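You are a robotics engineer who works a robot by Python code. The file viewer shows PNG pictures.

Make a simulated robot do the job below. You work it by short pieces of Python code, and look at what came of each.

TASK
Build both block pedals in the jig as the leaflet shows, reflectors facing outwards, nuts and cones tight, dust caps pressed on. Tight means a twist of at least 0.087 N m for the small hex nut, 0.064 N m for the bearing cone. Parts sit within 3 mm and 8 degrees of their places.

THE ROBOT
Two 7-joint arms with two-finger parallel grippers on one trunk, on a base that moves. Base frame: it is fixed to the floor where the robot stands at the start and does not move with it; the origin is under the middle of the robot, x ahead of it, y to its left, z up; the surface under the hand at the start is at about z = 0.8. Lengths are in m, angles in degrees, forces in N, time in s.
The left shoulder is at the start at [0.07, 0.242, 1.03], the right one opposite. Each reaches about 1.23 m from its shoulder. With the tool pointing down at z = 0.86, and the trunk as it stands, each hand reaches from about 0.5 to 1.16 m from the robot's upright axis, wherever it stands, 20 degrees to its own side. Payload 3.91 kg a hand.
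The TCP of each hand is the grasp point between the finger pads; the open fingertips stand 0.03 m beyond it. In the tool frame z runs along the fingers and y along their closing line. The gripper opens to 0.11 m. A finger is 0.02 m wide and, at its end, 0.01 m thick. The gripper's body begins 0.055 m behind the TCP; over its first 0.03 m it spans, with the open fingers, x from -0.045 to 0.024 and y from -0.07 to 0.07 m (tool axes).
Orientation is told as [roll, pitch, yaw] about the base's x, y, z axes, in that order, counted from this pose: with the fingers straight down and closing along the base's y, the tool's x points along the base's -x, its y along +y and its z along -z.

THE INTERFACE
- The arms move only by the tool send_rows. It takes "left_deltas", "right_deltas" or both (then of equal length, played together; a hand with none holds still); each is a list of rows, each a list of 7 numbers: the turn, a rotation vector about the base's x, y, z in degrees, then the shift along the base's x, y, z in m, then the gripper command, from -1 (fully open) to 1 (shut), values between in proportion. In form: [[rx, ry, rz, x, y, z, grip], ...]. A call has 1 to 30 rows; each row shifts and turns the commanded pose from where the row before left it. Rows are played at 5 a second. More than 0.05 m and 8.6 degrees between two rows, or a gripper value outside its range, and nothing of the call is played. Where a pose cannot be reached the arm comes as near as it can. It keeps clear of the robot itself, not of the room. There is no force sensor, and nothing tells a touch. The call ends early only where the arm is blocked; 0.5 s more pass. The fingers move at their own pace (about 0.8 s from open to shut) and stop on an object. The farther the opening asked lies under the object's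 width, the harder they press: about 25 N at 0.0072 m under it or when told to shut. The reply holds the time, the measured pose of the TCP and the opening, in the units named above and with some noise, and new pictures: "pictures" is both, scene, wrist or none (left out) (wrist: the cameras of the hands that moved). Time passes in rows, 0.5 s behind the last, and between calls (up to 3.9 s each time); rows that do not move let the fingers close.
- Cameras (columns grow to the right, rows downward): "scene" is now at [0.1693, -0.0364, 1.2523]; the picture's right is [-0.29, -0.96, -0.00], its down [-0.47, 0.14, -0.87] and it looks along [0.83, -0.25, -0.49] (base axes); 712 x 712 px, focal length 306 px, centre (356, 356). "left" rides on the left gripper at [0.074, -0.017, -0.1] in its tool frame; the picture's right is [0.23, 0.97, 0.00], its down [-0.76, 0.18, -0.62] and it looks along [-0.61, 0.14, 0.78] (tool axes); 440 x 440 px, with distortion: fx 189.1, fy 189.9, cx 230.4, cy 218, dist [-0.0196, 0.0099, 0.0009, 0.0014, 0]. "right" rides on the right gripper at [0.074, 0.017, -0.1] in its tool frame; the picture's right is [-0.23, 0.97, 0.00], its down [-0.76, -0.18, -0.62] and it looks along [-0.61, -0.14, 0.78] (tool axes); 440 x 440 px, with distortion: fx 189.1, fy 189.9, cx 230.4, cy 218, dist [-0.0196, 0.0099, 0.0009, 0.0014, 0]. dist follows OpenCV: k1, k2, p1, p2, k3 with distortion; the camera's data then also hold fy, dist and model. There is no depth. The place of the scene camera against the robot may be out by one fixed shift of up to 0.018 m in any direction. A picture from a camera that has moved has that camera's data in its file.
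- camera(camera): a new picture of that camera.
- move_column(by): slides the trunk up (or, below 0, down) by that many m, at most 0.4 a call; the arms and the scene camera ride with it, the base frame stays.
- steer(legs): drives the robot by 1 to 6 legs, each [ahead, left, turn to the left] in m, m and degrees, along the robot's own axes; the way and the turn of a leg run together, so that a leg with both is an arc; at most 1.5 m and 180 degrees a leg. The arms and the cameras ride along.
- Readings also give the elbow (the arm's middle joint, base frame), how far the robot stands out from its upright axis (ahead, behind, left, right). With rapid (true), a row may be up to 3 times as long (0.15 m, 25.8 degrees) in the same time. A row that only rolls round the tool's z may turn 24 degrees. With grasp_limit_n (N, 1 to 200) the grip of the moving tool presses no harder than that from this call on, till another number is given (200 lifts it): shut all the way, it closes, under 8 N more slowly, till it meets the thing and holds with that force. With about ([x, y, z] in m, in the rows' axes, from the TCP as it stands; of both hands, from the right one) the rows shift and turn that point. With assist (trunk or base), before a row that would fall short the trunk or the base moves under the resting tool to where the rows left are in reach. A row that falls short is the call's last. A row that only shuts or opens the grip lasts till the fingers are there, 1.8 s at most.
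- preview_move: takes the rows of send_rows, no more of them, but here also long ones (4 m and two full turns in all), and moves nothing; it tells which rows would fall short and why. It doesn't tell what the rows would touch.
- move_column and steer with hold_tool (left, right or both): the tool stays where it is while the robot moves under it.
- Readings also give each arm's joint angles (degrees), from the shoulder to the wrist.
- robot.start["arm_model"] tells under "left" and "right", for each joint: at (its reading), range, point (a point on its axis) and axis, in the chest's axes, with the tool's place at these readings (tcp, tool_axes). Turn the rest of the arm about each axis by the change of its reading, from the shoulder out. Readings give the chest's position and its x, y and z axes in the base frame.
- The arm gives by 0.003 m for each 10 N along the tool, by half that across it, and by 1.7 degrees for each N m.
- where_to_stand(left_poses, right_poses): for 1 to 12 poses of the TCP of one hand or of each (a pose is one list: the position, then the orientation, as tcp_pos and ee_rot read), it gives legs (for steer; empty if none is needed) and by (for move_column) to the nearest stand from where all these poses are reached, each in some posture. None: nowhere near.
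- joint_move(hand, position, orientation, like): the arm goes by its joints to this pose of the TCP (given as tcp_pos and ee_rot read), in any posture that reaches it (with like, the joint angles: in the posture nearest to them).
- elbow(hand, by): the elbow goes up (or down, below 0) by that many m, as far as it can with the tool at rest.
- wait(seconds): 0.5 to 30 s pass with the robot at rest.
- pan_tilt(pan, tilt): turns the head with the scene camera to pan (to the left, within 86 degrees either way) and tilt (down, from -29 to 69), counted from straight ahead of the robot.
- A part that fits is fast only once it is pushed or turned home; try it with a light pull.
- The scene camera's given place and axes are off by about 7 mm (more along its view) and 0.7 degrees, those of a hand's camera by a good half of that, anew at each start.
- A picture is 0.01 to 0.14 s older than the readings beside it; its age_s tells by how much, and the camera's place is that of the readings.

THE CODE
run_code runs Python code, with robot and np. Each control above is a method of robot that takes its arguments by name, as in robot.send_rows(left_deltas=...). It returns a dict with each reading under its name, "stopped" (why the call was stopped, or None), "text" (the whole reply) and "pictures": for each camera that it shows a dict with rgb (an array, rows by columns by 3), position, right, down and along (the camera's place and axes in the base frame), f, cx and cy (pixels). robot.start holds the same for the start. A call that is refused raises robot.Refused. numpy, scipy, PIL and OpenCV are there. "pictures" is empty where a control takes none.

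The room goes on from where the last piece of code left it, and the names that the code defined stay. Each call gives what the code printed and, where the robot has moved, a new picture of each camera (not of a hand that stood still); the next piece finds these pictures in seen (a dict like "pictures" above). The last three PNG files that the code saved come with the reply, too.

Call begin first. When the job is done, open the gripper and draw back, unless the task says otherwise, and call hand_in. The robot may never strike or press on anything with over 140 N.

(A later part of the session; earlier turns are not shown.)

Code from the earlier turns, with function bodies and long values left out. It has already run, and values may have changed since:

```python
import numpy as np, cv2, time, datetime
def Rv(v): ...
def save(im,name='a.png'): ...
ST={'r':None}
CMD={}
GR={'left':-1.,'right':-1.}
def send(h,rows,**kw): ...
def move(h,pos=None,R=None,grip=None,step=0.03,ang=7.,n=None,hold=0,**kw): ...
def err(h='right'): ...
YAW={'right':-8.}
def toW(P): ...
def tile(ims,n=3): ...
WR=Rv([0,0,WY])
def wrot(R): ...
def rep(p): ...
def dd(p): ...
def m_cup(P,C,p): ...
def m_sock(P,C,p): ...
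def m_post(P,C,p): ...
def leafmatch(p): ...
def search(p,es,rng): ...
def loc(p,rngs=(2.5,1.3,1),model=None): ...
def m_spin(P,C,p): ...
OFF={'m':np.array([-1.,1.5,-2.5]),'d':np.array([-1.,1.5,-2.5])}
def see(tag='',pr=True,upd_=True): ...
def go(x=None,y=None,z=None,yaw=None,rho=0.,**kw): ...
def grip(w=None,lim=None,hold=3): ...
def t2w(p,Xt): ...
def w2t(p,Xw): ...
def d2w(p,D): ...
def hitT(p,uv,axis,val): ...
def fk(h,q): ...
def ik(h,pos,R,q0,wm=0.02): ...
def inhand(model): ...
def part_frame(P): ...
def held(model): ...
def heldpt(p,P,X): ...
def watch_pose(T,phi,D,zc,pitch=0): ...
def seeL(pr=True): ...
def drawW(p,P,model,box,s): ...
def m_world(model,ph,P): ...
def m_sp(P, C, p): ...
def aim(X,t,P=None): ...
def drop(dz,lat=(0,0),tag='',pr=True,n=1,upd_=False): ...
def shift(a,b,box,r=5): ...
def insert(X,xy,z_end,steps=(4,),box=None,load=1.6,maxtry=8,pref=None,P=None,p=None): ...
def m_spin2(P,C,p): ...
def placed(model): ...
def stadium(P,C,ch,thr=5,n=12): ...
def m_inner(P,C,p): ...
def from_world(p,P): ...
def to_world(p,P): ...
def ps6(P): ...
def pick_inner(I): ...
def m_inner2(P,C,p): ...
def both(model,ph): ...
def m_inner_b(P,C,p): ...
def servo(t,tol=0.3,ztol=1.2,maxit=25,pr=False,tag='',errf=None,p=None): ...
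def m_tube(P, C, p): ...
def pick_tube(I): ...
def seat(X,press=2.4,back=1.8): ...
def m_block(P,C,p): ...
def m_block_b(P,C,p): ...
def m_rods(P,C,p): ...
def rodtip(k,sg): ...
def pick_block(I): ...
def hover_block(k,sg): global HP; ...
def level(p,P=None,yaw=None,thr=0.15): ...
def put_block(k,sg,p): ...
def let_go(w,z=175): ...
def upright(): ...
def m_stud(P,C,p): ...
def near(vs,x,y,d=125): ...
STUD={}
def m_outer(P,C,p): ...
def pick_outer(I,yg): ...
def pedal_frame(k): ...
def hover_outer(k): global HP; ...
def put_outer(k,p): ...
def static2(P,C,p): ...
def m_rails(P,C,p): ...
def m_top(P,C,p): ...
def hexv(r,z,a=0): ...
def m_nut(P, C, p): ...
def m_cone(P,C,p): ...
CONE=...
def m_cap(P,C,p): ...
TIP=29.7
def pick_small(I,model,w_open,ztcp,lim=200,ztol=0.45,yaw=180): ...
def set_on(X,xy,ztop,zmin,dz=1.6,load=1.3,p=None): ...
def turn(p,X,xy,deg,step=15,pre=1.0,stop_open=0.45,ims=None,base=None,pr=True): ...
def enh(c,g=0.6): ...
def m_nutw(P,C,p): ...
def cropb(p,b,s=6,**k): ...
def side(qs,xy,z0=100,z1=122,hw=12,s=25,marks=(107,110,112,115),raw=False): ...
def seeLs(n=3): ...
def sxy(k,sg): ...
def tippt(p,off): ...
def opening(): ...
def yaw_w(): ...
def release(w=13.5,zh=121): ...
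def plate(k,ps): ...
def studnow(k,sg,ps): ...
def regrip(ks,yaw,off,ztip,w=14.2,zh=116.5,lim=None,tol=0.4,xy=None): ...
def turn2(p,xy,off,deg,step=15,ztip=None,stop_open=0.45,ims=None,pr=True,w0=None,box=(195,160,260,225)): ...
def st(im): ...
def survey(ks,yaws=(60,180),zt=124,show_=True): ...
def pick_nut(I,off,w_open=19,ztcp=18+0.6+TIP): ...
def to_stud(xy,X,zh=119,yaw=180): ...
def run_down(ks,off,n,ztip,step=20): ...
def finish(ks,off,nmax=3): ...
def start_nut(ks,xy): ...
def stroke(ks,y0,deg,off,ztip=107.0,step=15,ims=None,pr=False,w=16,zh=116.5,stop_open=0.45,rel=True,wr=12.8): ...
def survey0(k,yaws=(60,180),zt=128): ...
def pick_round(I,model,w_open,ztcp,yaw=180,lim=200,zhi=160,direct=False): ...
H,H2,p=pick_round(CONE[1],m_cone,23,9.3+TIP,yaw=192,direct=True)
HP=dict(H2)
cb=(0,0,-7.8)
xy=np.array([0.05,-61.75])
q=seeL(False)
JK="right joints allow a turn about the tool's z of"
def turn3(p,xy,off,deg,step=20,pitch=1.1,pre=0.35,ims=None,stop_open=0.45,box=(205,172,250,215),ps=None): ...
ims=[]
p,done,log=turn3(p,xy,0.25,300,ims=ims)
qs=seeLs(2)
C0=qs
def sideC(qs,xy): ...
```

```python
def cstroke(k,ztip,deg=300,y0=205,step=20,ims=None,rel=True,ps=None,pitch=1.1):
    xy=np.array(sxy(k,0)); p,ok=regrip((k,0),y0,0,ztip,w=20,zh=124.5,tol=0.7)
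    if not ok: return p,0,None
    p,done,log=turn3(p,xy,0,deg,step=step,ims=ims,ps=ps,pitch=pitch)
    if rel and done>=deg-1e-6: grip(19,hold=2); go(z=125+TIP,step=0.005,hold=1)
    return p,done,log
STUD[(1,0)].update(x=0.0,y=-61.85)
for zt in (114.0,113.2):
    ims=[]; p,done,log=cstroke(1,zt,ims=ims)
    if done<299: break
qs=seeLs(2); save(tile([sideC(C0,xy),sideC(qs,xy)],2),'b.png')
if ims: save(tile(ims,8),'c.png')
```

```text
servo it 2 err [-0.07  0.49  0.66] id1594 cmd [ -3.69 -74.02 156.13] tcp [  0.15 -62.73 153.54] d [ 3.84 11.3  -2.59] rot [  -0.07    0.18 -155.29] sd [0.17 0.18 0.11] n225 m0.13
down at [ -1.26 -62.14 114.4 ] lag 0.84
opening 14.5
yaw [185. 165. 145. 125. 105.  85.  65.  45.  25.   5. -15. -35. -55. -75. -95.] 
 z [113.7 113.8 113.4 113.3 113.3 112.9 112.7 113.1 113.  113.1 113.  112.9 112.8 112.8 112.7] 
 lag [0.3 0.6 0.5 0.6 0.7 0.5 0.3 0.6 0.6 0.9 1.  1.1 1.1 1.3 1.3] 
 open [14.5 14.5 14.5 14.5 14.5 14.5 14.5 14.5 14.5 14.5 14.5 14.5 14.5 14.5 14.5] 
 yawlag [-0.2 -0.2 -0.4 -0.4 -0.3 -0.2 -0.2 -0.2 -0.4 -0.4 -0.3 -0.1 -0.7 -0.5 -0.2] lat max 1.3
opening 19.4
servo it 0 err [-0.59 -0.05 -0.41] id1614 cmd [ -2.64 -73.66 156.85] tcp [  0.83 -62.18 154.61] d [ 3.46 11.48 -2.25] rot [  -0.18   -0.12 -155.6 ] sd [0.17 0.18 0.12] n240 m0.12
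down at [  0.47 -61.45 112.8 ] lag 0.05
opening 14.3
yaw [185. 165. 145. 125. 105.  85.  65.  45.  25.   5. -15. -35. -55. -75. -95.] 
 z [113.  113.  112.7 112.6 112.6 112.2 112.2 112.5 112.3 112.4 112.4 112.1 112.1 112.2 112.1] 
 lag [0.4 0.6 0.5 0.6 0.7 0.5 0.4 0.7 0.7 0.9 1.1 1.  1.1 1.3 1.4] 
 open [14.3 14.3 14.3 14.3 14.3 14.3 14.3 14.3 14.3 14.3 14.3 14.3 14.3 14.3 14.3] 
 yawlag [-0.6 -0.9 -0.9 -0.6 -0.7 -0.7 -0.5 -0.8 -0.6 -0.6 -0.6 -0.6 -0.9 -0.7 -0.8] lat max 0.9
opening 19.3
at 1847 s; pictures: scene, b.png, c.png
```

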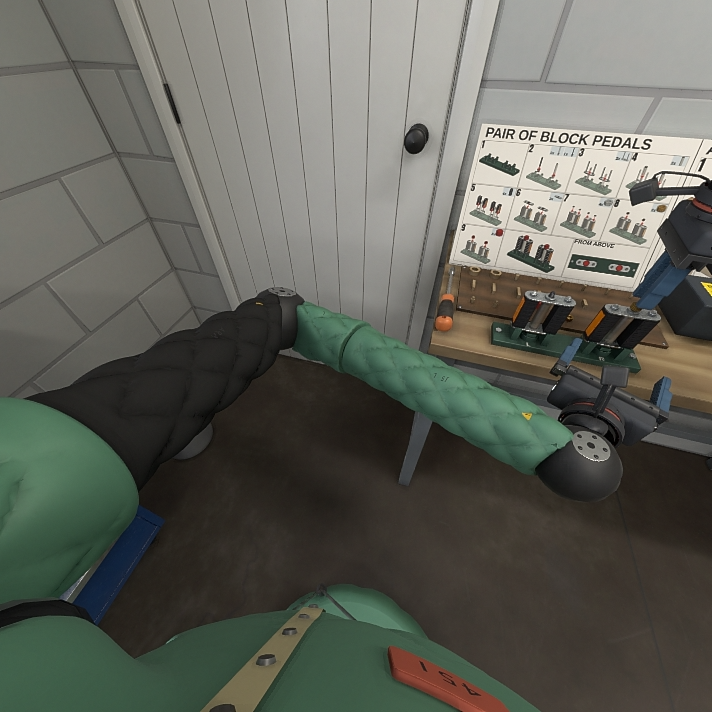

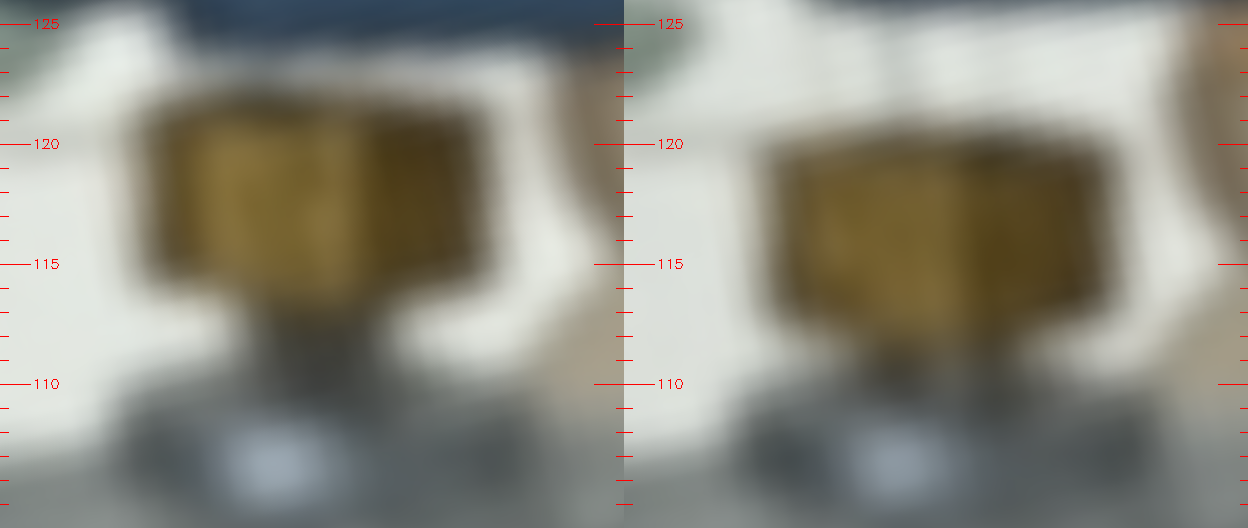

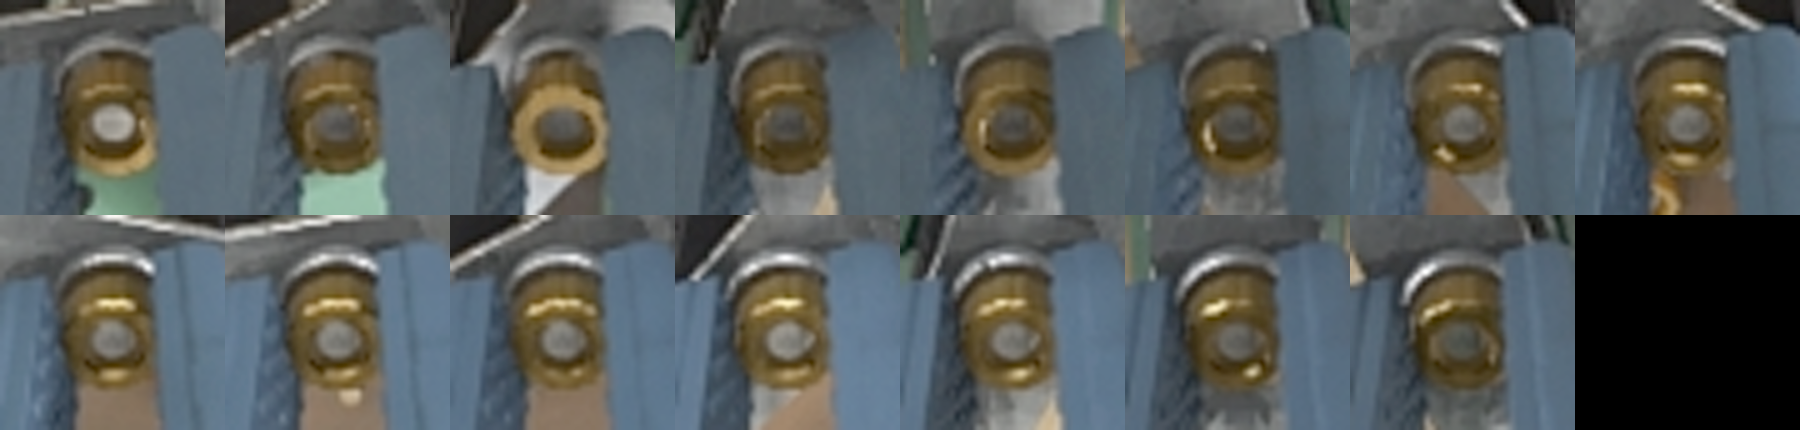

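```python
def resync_yaw(p): YAW['right']+=(wrot(p['tR'])[2]-yaw_w()+180)%360-180
def cstroke(k,ztip,deg=300,y0=205,step=20,ims=None,rel=True,ps=None,pitch=1.0):
    xy=np.array(sxy(k,0)); p,ok=regrip((k,0),y0,0,ztip,w=20,zh=124.5,tol=0.7)
    if not ok: return p,0,None
    resync_yaw(p)
    p,done,log=turn3(p,xy,0,deg,step=step,ims=ims,ps=ps,pitch=pitch)
    if rel and done>=deg-1e-6: grip(19,hold=2); go(z=125+TIP,step=0.005,hold=1)
    return p,done,log
qprev=qs
for zt in (112.8,112.4):
    ims=[]; p,done,log=cstroke(1,zt,ims=ims)
    if done<299: break
qs=seeLs(2); save(tile([sideC(qprev,xy),sideC(qs,xy)],2),'b.png')
if ims: save(tile(ims,8),'c.png')
```

```text
servo it 0 err [ 0.05 -0.17 -0.4 ] id1637 cmd [ -3.26 -74.13 156.69] tcp [  0.24 -61.92 154.6 ] d [ 3.49 12.21 -2.09] rot [   0.02   -0.31 -156.13] sd [0.17 0.18 0.11] n233 m0.14
down at [  0.49 -62.49 112.39] lag 0.37
opening 14.1
yaw [184. 164. 144. 124. 104.  84.  64.  44.  24.   4. -16. -36. -56. -76. -96.] 
 z [112.2 112.1 112.  112.  111.8 111.6 111.3 111.9 111.7 111.6 111.7 111.5 111.2 111.5 111.5] 
 lag [ 0.4  0.3  0.4  0.4  0.3  0.2 -0.2  0.3  0.2  0.2  0.4  0.3  0.1  0.3  0.4] 
 open [14.1 14.1 14.  14.  14.  14.  14.  14.  14.  14.  14.  14.  14.  14.  14. ] 
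 yawlag [ 0.   0.3  0.1  0.1  0.2  0.   0.3  0.   0.3  0.1  0.1  0.2  0.3  0.1 -0. ] lat max 0.9
opening 19.3
servo it 3 err [-0.22 -0.31  0.55] id1661 cmd [ -4.11 -73.04 155.32] tcp [  0.45 -61.93 153.65] d [ 4.56 11.11 -1.68] rot [  -0.19   -0.1  -155.41] sd [0.17 0.18 0.11] n234 m0.15
down at [ -0.55 -61.7  112.74] lag 1.06
opening 14.3
yaw [185. 165. 145. 125. 105.  85.  65.  45.  25.   5. -15. -35. -55. -75. -95.] 
 z [112.8 112.9 112.6 112.5 112.2 112.  112.  112.2 112.2 112.2 112.2 112.  111.7 111.6 111.6] 
 lag [1.3 1.5 1.4 1.4 1.2 1.  0.8 1.  1.1 1.1 1.2 1.  0.8 0.7 0.6] 
 open [14.3 14.3 14.3 14.3 14.3 14.3 14.3 14.3 14.3 14.3 14.3 14.3 14.3 14.2 14.2] 
 yawlag [-0.1 -0.1 -0.1 -0.1 -0.1 -0.2 -0.2 -0.3 -0.2 -0.5 -0.3 -0.2 -0.1 -0.2 -0.2] lat max 1.2
opening 19.2
at 1906 s; pictures: scene, b.png, c.png
```

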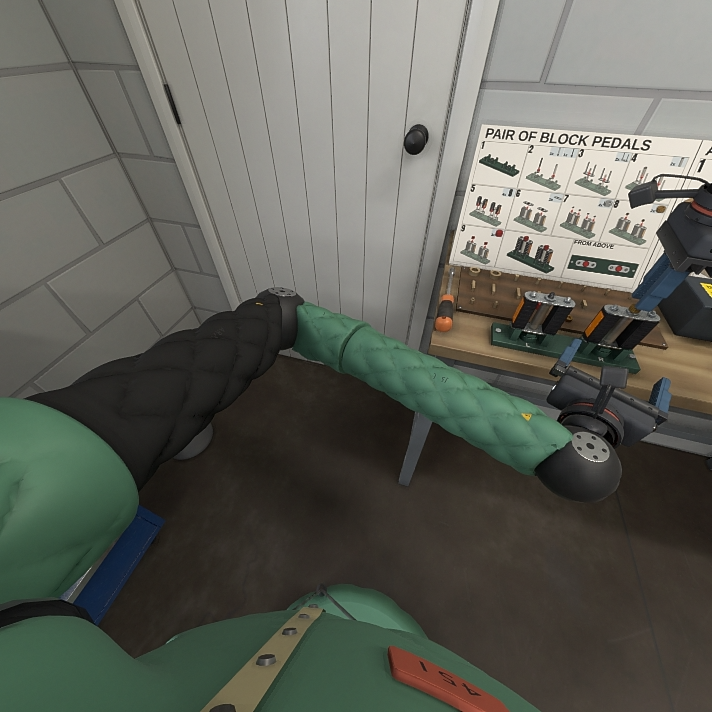

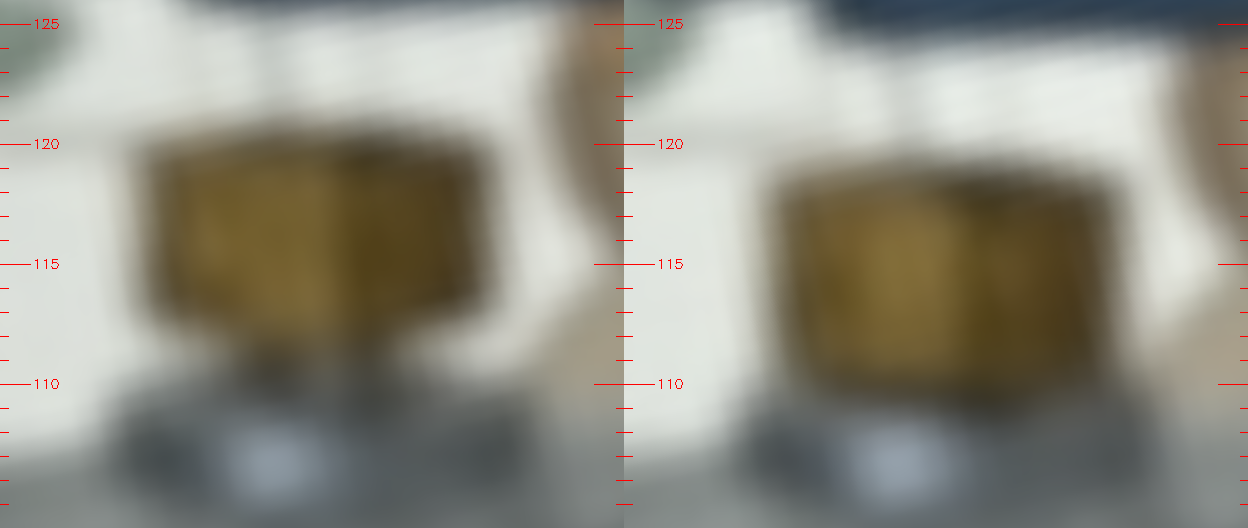

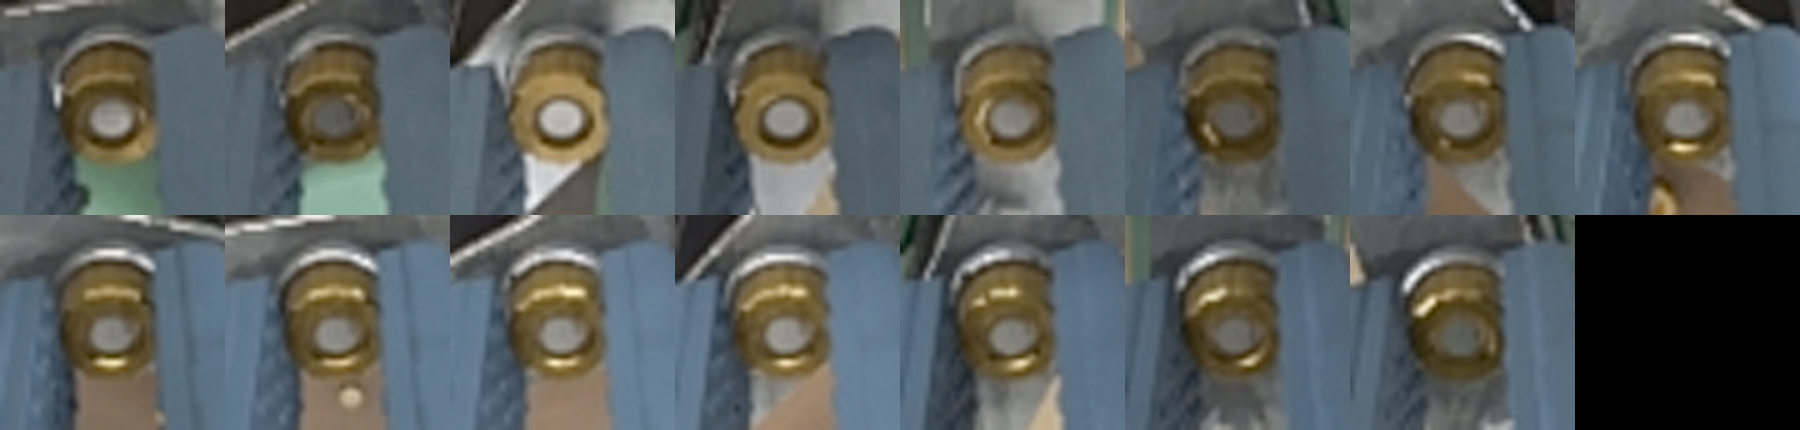

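```python
qprev=qs
ims=[]; PS=[]; p,done,log=cstroke(1,112.0,step=15,ims=ims,ps=PS,pitch=0.5)
qs=seeLs(2); save(tile([sideC(qprev,xy),sideC(qs,xy)],2),'b.png')
if ims: save(tile(ims,7),'c.png')
save(tile([enh(side(q_,xy,z0=8,z1=50,hw=25,s=14,marks=(20,30,40))) for q_ in (qprev,qs)],2),'d.png')
```

```text
servo it 1 err [-0.65 -0.    0.55] id1685 cmd [ -3.54 -73.19 154.83] tcp [  0.7  -62.18 153.65] d [ 4.24 11.01 -1.18] rot [   0.05    0.18 -155.58] sd [0.17 0.18 0.12] n237 m0.14
down at [ -0.3  -61.36 112.14] lag -0.33
opening 14.2
yaw [189. 174. 159. 144. 129. 114.  99.  84.  69.  54.  39.  24.   9.  -6. -21. -36. -51. -66. -81. -96.] 
 z [112.6 112.6 112.7 112.4 112.1 111.9 111.9 111.6 111.7 111.4 111.8 111.8 112.  112.  112.1 111.9 111.9 112.4 112.3 112. ] 
 lag [ 0.3  0.5  0.8  0.8  0.7  0.5  0.5  0.2  0.1 -0.2 -0.   0.   0.1  0.2  0.4  0.4  0.5  1.   1.2  1.2] 
 open [14.6 14.6 14.2 14.5 14.4 14.7 14.4 14.3 14.5 14.3 14.2 14.2 14.5 14.4 14.3 14.5 14.5 14.1 14.6 14.6] 
 yawlag [0.3 0.2 0.2 0.4 0.1 0.2 0.3 0.2 0.1 0.3 0.2 0.4 0.3 0.2 0.3 0.2 0.2 0.2 0.3 0. ] lat max 1.3
opening 19.8
at 1937 s; pictures: scene, b.png, c.png, d.png
```

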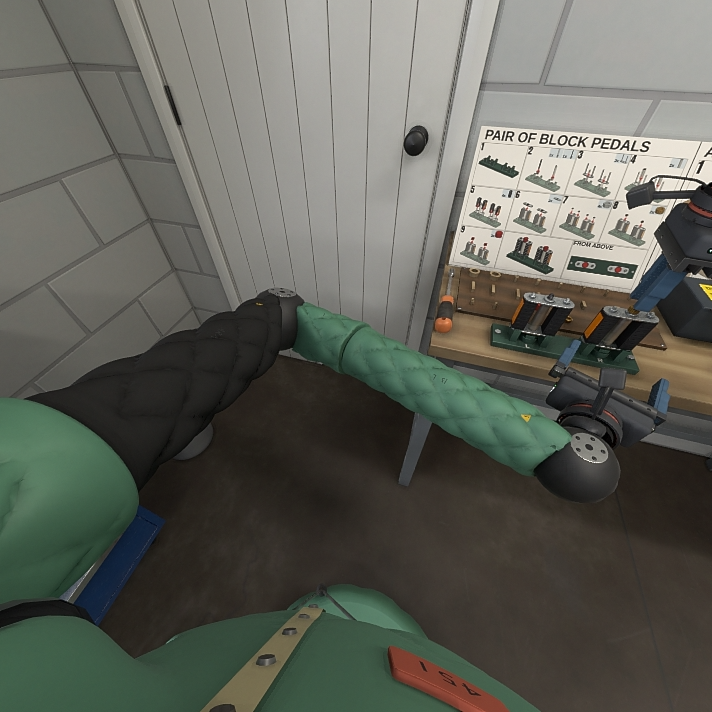

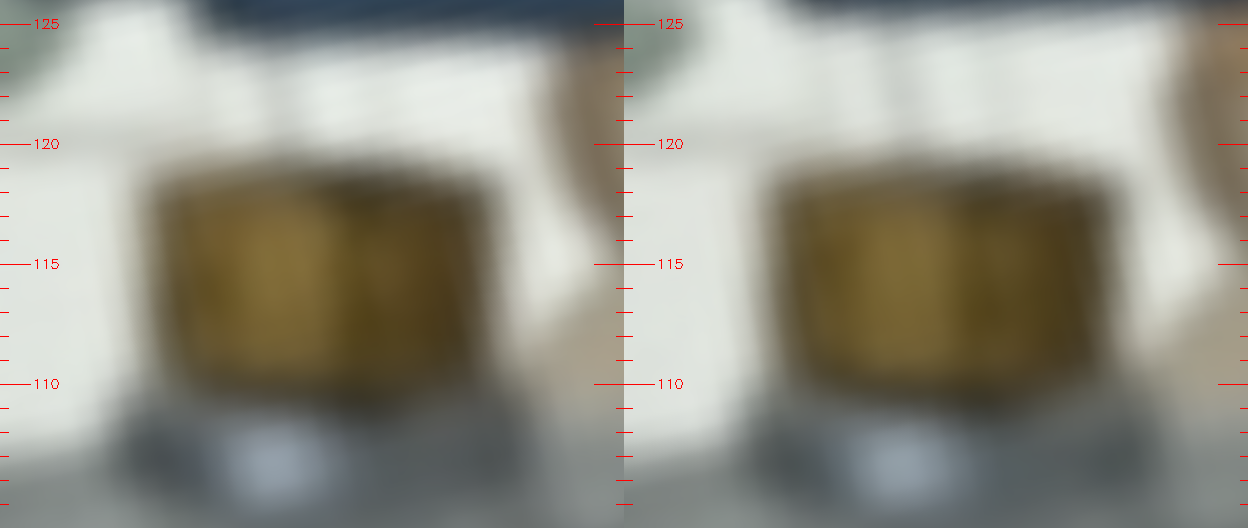

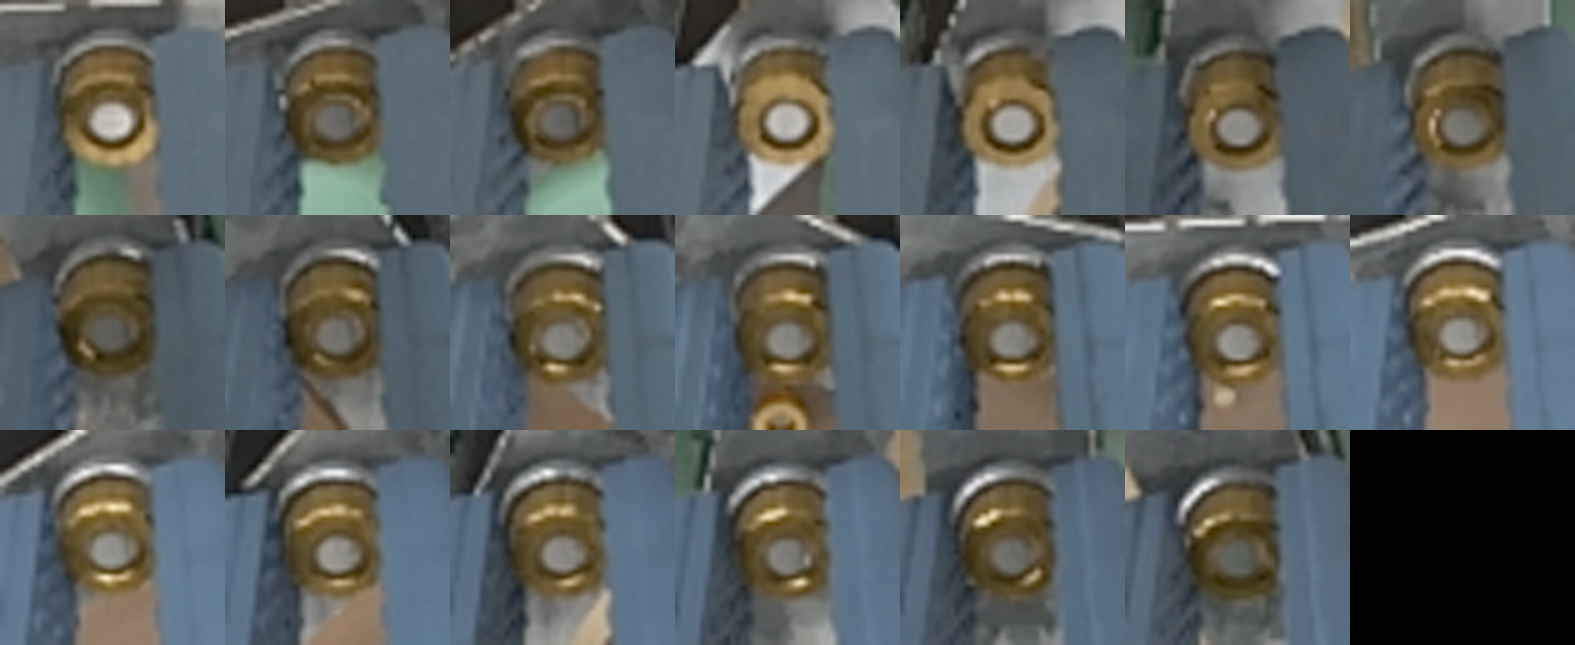

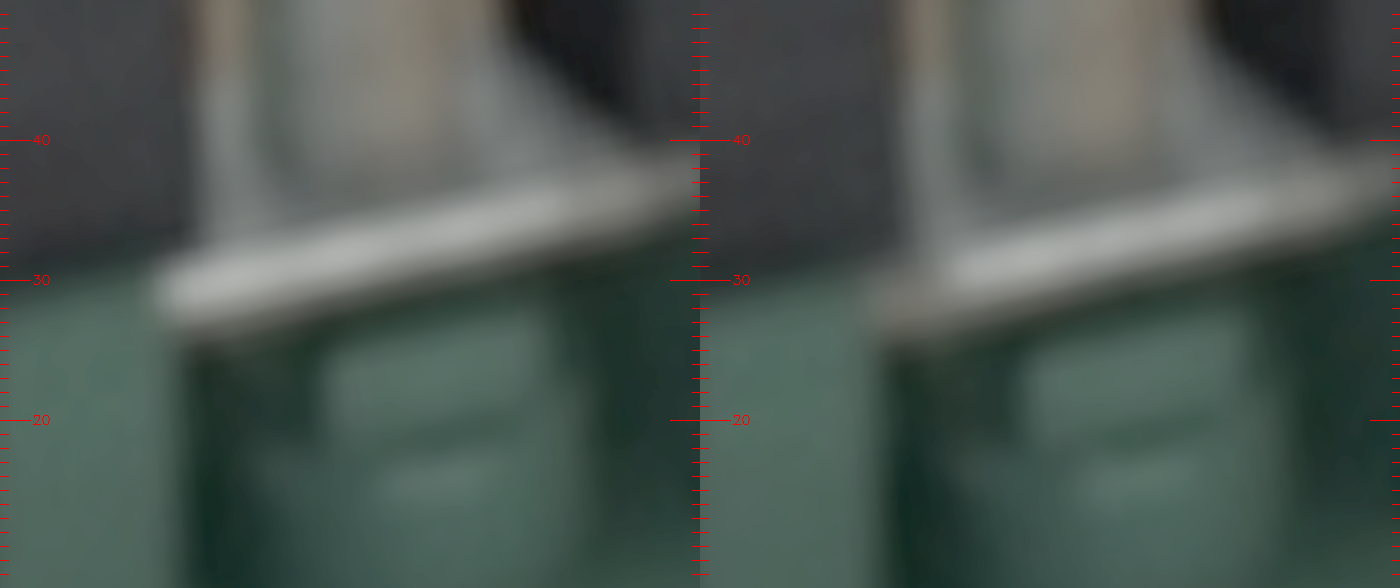

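```python
def yawm(n=2):
    v=[wrot(see(pr=False,upd_=False)['tR'])[2] for i in range(n)]
    return np.mean(v),ST['r']['right_joint angles'][6],ST['r']['right_ee_rot'][2]
def springback(k,n=4,y0=110):
    xy=np.array(sxy(k,0)); p,ok=regrip((k,0),y0,0,112.2,w=20,zh=124.5,tol=0.7); out=[]
    for i in range(n):
        if i: grip(None,hold=2); p=see(pr=False,upd_=False)
        send('right',[[0,0,-7,0,0,0,GR['right']]]*3+[[0]*6+[GR['right']]]*2); YAW['right']-=21
        a=yawm(); w=opening(); grip(18.5,hold=2); b=yawm(); out.append(np.array(a)-np.array(b)); print(w,np.round(a,2),np.round(b,2))
    go(z=125+TIP,step=0.005,hold=1); out=np.array(out); print('spring-back deg',out.mean(0).round(2),'-> N m',(out[:,0].mean()/1.7).round(3))
springback(1)
```

```text
servo it 1 err [-0.18 -0.51 -0.15] id1713 cmd [ -4.73 -73.62 156.75] tcp [ -0.13 -61.6  154.35] d [ 4.6  12.03 -2.41] rot [ -0.07  -0.26 110.28] sd [0.13 0.12 0.16] n375 m0.10
down at [ -0.57 -61.74 112.61] lag 0.16
opening 14.2
opening 18.6
14.6 [ 89.47 -29.5   82.9 ] [ 89.36 -29.5   82.8 ]
opening 14.2
opening 18.4
14.1 [68.55 -8.6  62.  ] [68.06 -8.1  61.4 ]
opening 14.1
opening 18.7
14.5 [47.22 12.8  40.6 ] [47.27 12.8  40.7 ]
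opening 14.3
opening 18.0
14.0 [26.37 33.6  19.8 ] [26.37 33.6  19.8 ]
spring-back deg [ 0.14 -0.12  0.15] -> N m 0.083
at 1961 s; pictures: scene, right
```

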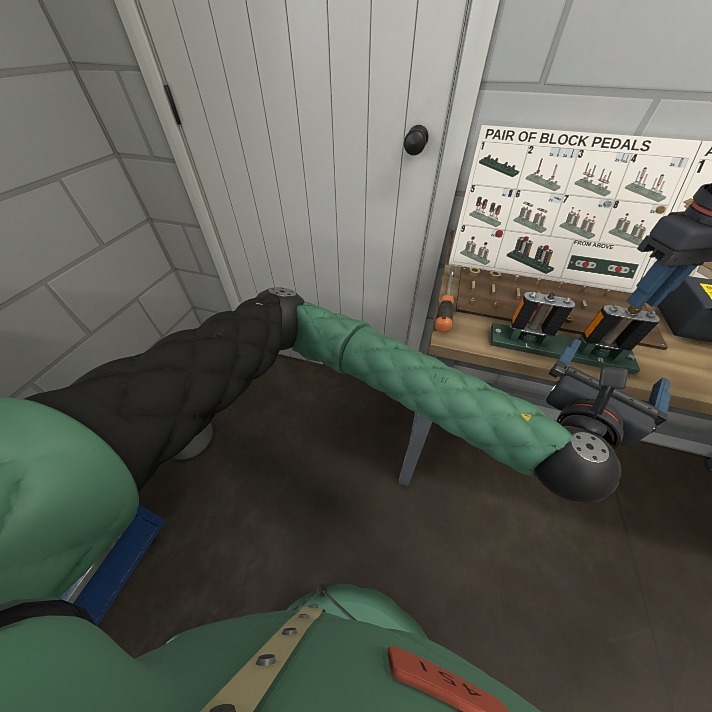

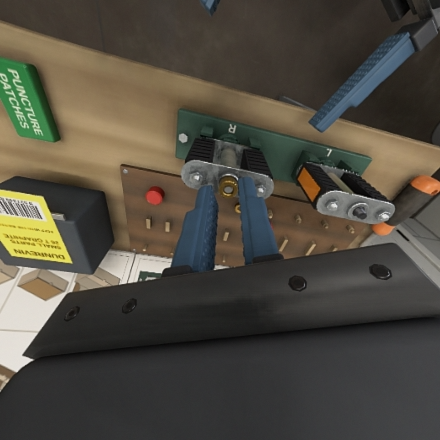

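```python
CR=seeLs(2)
go(z=132+TIP,hold=0)
def watch(seq):
    for T,phi,D,zc in seq:
        pos,R=watch_pose(T,phi,D,zc); r=move('left',pos,R,step=0.02,hold=2); print(r['stopped'],np.round(err('left')[0],1))
toL=[((0,-62),-25,280,150),((0,62),-35,280,150),((0,62),-35,200,136)]
toR=[((0,62),-35,280,150),((0,-62),-25,280,150),((0,-62),-25,205,137)]
watch(toL)
S=survey0(0); print(S['x'],S['y'])
H,H2,p=pick_round(CONE[0],m_cone,23,9.3+TIP,yaw=180,zhi=165)
```

```text
None [0.8 1.2 0.2]
None [-1.1 -1.1  0.4]
None [ 0.6 -1.1 -0.2]
id1740 cmd [ -1.34  55.33 159.53] tcp [  4.65  65.16 158.39] d [ 5.99  9.83 -1.15] rot [-0.02  0.05 60.19] sd [0.12 0.15 0.14] n298 m0.11
id1741 cmd [-10.96  50.91 159.26] tcp [ -7.76  62.33 157.58] d [ 3.2  11.42 -1.68] rot [  -0.08   -0.17 -179.54] sd [0.18 0.21 0.13] n187 m0.17
x=-0.07(0.11) y=62.12(0.12) | n [20] med 0.06
x=0.04(0.15) y=62.12(0.13) | n [15] med 0.17
x=-0.02(0.09) y=62.16(0.11) t=117.36(0.21) | n [20, 15] med 0.10
by plate [array([-0.06, 61.93]), array([ 0.19, 62.25])]
-0.024239688099877442 62.155290811661644
servo it 2 err [0.39 0.11 1.17] id1744 cmd [ 82.28 -35.26  60.58] tcp [ 84.94 -24.74  59.83] d [ 2.66 10.52 -0.76] rot [  -0.13    0.01 -179.74] sd [0.06 0.06 0.05] n247 m0.14
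x=84.99(0.10) y=-24.25(0.10) | n [34] med 0.14
servo it 9 err [-0.03 -0.03  0.14] id1754 cmd [ 82.05 -35.5   40.2 ] tcp [ 85.02 -24.57  38.86] d [ 2.98 10.93 -1.34] rot [  -0.13   -0.05 -179.75] sd [0.06 0.05 0.06] n169 m0.16
opening 14.4
id1755 cmd [ 82.05 -35.5   40.2 ] tcp [ 84.86 -24.74  38.98] d [ 2.82 10.76 -1.22] rot [  -0.2    -0.14 -179.75] sd [0.06 0.05 0.06] n171 m0.15
from pick [ -0.18  -0.41 -23.05   0.22  -0.32 179.75]
id1756 cmd [ 82.05 -35.5   62.41] tcp [ 86.56 -24.28  61.59] d [ 4.52 11.22 -0.82] rot [  -0.22   -0.06 -179.74] sd [0.06 0.06 0.05] n252 m0.14
14.4
x=-0.34(0.16) y=-0.21(0.22) | n [25] med 0.50
at 1987 s; pictures: scene, right, left, s.png, k.png
```

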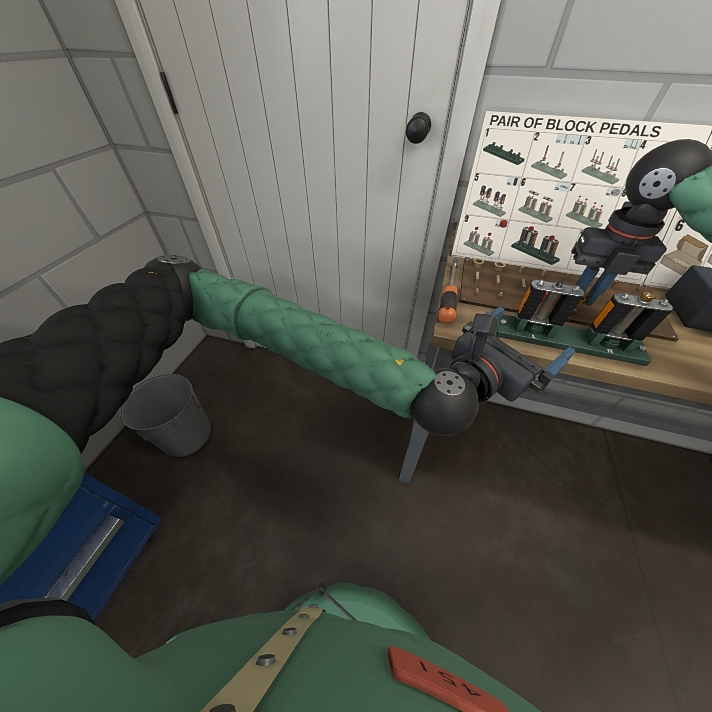

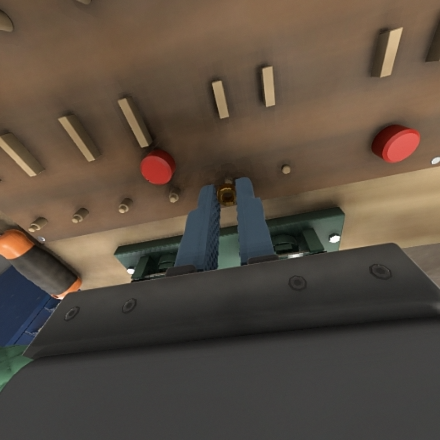

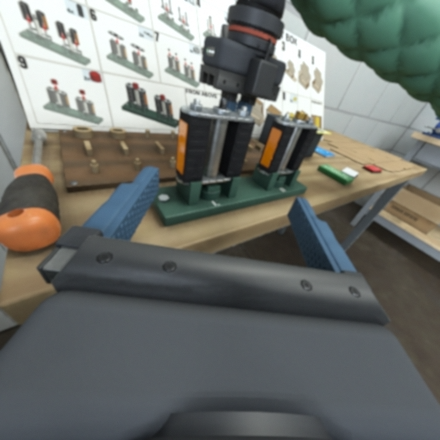

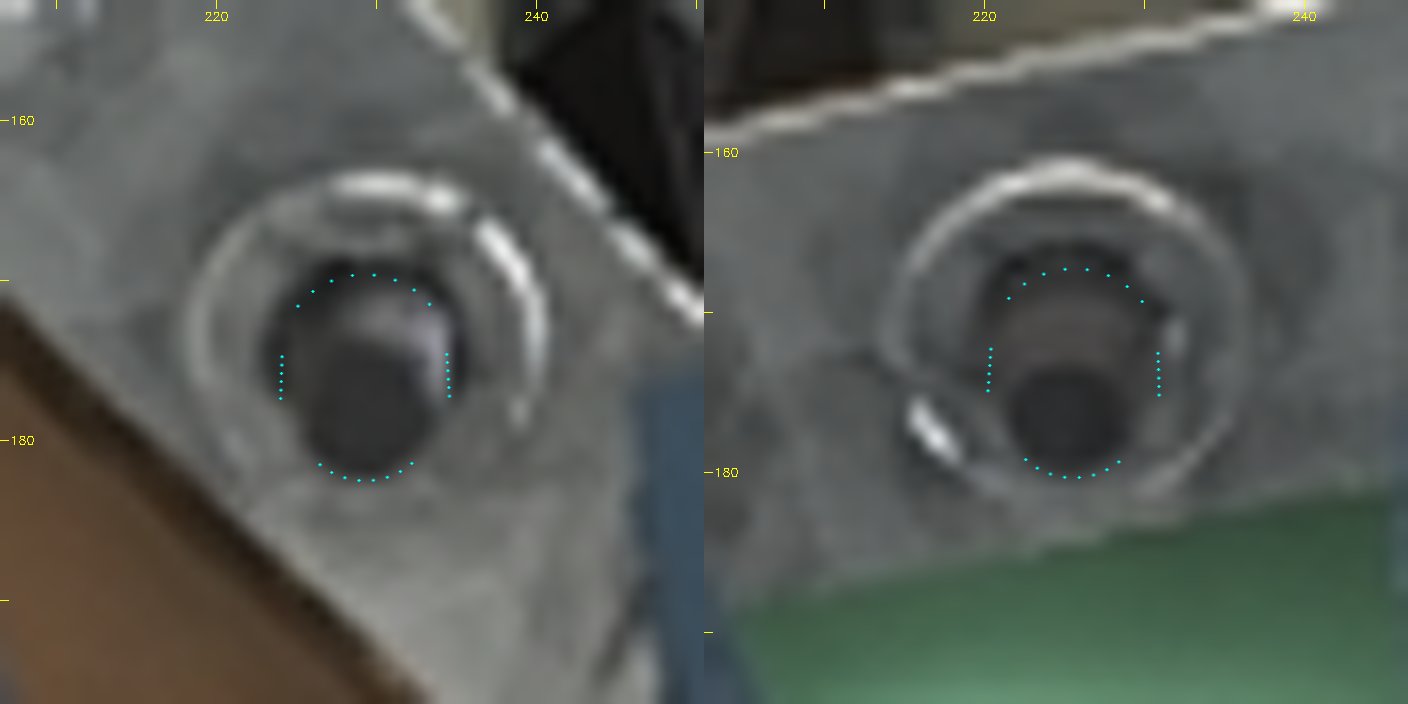

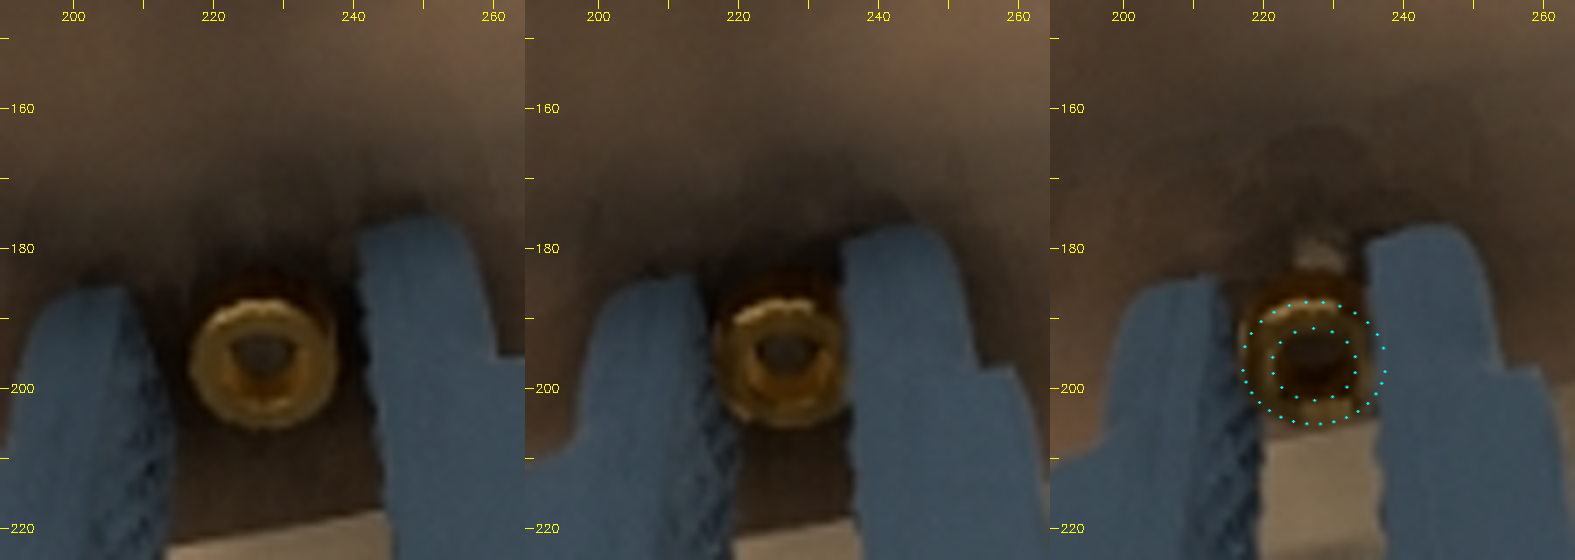

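```python
HP=dict(H); HP.update(x=-0.1,y=-0.4,rx=0,ry=0,rz=180,z=H['z']-0.15)
xy=np.array([0.05,62.15]); STUD[(0,0)].update(x=0.05,y=61.95)
go(z=165,hold=0); go(xy[0],xy[1],165,200,hold=0); go(z=123+7.8-HP['z'],step=0.008); p=see(); print(ST['r'][JK])
p=set_on(cb,xy,117.4,111,p=p); c=heldpt(p,HP,cb); xy=np.array(sxy(0,0))
if 113.5<c[2]<115.5:
    resync_yaw(p); ims=[]; p,done,log=turn3(p,xy,0.1,min(295,ST['r'][JK][0]-8),ims=ims,pitch=1.0); print(done,ST['r'][JK])
    save(tile(ims,8),'c.png')
    grip(19,hold=2); go(z=125+TIP,step=0.005,hold=1)
qs=seeLs(2); C1=qs; save(sideC(qs,xy),'b.png')
```

```text
id1757 cmd [ -3.49  51.16 155.17] tcp [  0.18  61.52 153.98] d [ 3.67 10.36 -1.19] rot [   0.25   -0.01 -160.05] sd [0.18 0.19 0.17] n202 m0.20
[300.0, -40.0]
servo it 7 err [ 0.15 -0.08 -0.56] id1764 cmd [ -4.52  50.3  151.5 ] tcp [ -0.07  61.86 150.66] d [ 4.44 11.56 -0.84] rot [   0.09    0.   -159.76] sd [0.18 0.19 0.17] n196 m0.19
   at [ -0.1   62.23 119.66] lag 0.30 open 0.0144
   at [ -0.19  61.89 116.45] lag 0.28 open 0.0144
   at [ -0.39  61.53 114.5 ] lag -0.06 open 0.0144
   at [ -0.54  62.2  114.3 ] lag 1.33 open 0.0144
yaw [180. 160. 140. 120. 100.  80.  60.  40.  20.   0. -20. -40. -60. -80. -92.] 
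 z [115.4 115.  114.8 114.8 114.5 114.5 114.4 114.6 114.5 114.4 114.2 113.8 114.2 114.3 114.3] 
 lag [ 1.3  1.   0.8  0.7  0.3  0.1 -0.1 -0.1 -0.2 -0.4 -0.7 -1.2 -1.2 -1.1 -1.2] 
 open [14.4 14.4 14.4 14.4 14.4 14.4 14.4 14.4 14.4 14.4 14.4 14.4 14.4 14.4 14.4] 
 yawlag [ 0.2 -0.2 -0.1 -0.1  0.1  0.1 -0.3 -0.2 -0.2 -0.2 -0.1 -0.2 -0.4 -0.3 -0.4] lat max 1.1
292.0 [10.0, -330.0]
opening 18.5
at 2014 s; pictures: scene, right, c.png, b.png
```

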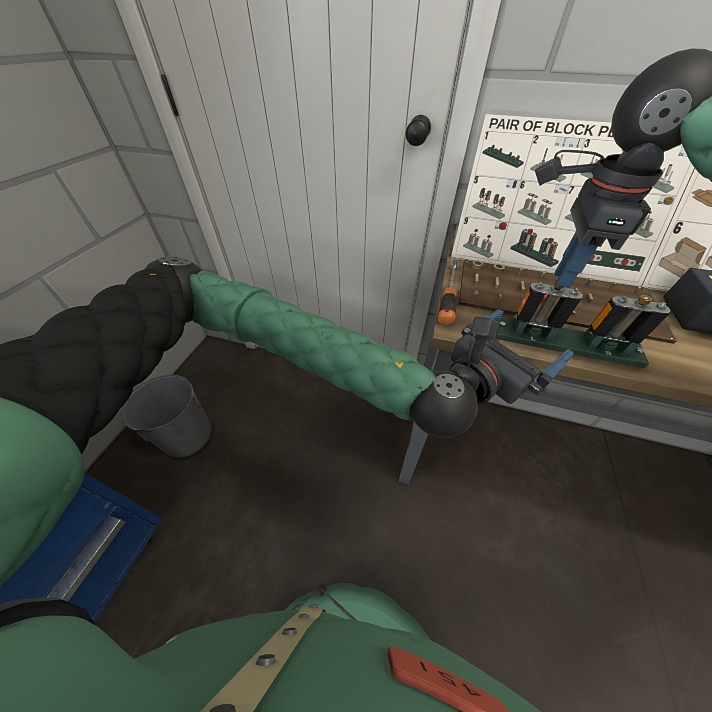

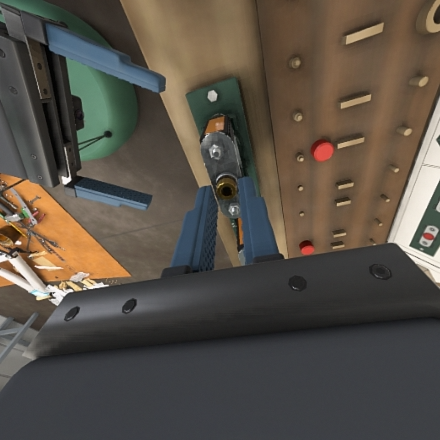

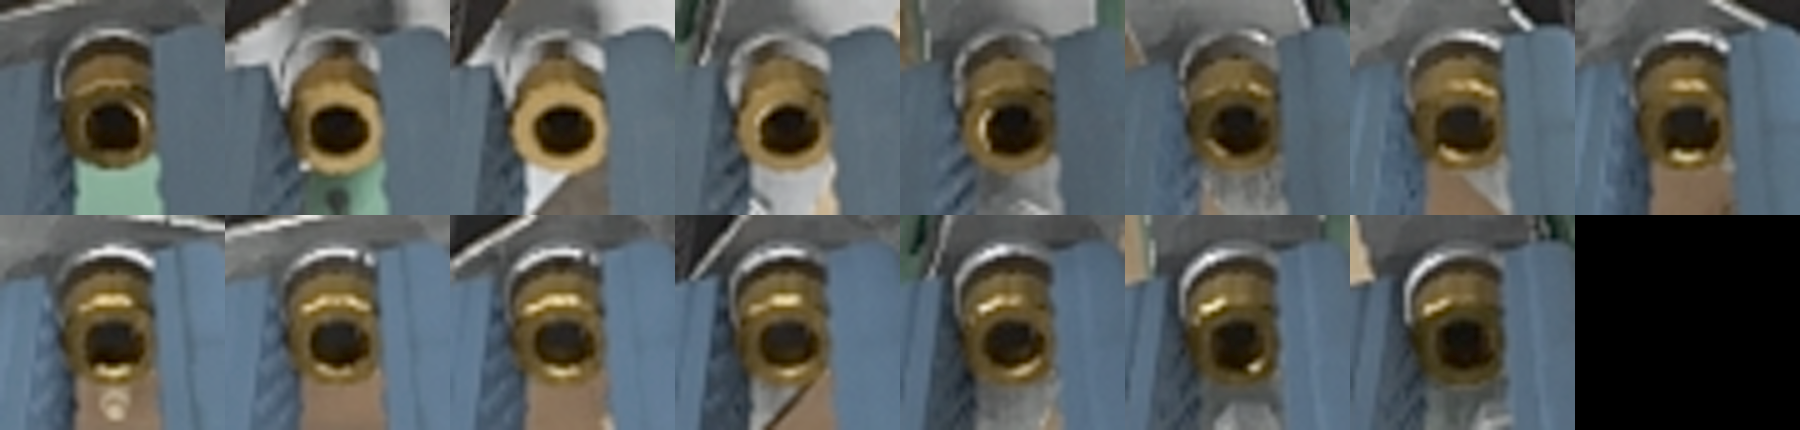

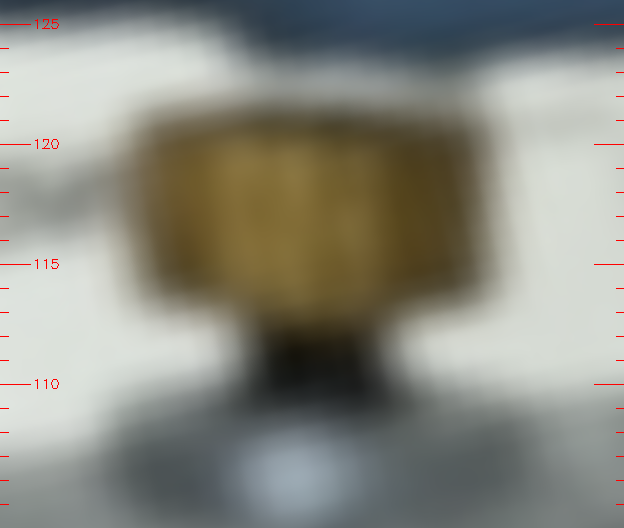

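```python
for zt in (114.0,113.2,112.6):
    ims=[]; p,done,log=cstroke(0,zt,y0=213,ims=ims)
    if done<299: break
qs=seeLs(2); save(tile([sideC(C1,xy),sideC(qs,xy)],2),'b.png')
if ims: save(tile(ims,8),'c.png')
```

```text
servo it 3 err [-0.07  0.3   0.83] id1788 cmd [ -4.85  50.18 154.23] tcp [  0.47  61.26 153.37] d [ 5.32 11.09 -0.86] rot [  -0.33   -0.16 -147.44] sd [0.18 0.15 0.15] n244 m0.19
down at [  0.34  62.01 114.13] lag -0.29
opening 14.4
yaw [193. 173. 153. 133. 113.  93.  73.  53.  33.  13.  -7. -27. -47. -67. -87.] 
 z [114.  113.9 114.  114.  113.8 113.7 113.4 113.5 113.3 113.3 113.3 112.9 112.9 113.  113.3] 
 lag [-0.2 -0.2 -0.   0.1  0.1  0.1 -0.1  0.  -0.1 -0.1 -0.  -0.4 -0.5 -0.5 -0.2] 
 open [14.4 14.4 14.4 14.4 14.4 14.4 14.4 14.4 14.4 14.4 14.4 14.4 14.4 14.4 14.4] 
 yawlag [ 0.  -0.2 -0.1  0.1 -0.  -0.2  0.   0.1 -0.3  0.1 -0.1 -0.1 -0.1 -0.2 -0.1] lat max 1.2
opening 19.3
servo it 4 err [ 0.32 -0.34  0.97] id1812 cmd [ -5.63  51.05 155.02] tcp [  0.05  61.97 153.22] d [ 5.68 10.92 -1.79] rot [  -0.18   -0.18 -147.01] sd [0.18 0.15 0.14] n236 m0.17
down at [ -0.15  62.65 113.02] lag -0.41
opening 14.0
yaw [193. 173. 153. 133. 113.  93.  73.  53.  33.  13.  -7. -27. -47. -67. -87.] 
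 z [113.  112.9 112.6 112.9 112.6 112.6 112.5 112.4 112.5 112.3 112.2 111.7 112.1 113.1 112.6] 
 lag [-0.3 -0.3 -0.5 -0.3 -0.5 -0.5 -0.6 -0.7 -0.7 -0.8 -0.9 -1.4 -1.3 -0.3 -0.4] 
 open [14.  14.  14.  14.  14.  14.  14.  14.  14.  14.  14.  14.1 14.1 14.1 14.1] 
 yawlag [ 0.   0.3 -0.1 -0.  -0.2  0.1  0.   0.1 -0.   0.1 -0.1 -0.1  0.1 -0.1 -0.1] lat max 1.3
opening 19.4
servo it 1 err [0.61 0.17 0.37] id1833 cmd [ -5.71  50.39 154.51] tcp [ -0.39  61.45 153.83] d [ 5.32 11.05 -0.68] rot [  -0.04    0.07 -147.13] sd [0.17 0.15 0.14] n244 m0.18
down at [  0.12  61.79 112.59] lag -0.13
opening 14.6
yaw [193. 173. 153. 133. 113.  93.  73.  53.  33.  13.  -7. -27. -47. -67. -87.] 
 z [112.5 112.7 112.6 112.4 112.  112.1 111.8 111.7 111.8 111.8 111.6 111.3 111.3 111.6 111.8] 
 lag [-0.1  0.2  0.3  0.2 -0.   0.  -0.2 -0.4 -0.4 -0.5 -0.6 -1.  -1.1 -1.  -0.8] 
 open [14.6 14.6 14.6 14.6 14.6 14.6 14.6 14.6 14.6 14.6 14.6 14.6 14.6 14.6 14.6] 
 yawlag [-0.2 -0.2 -0.3 -0.2 -0.2 -0.1 -0.1 -0.  -0.1 -0.3 -0.5 -0.4 -0.  -0.1 -0.2] lat max 1.2
opening 18.5
at 2105 s; pictures: scene, right, b.png, c.png
```

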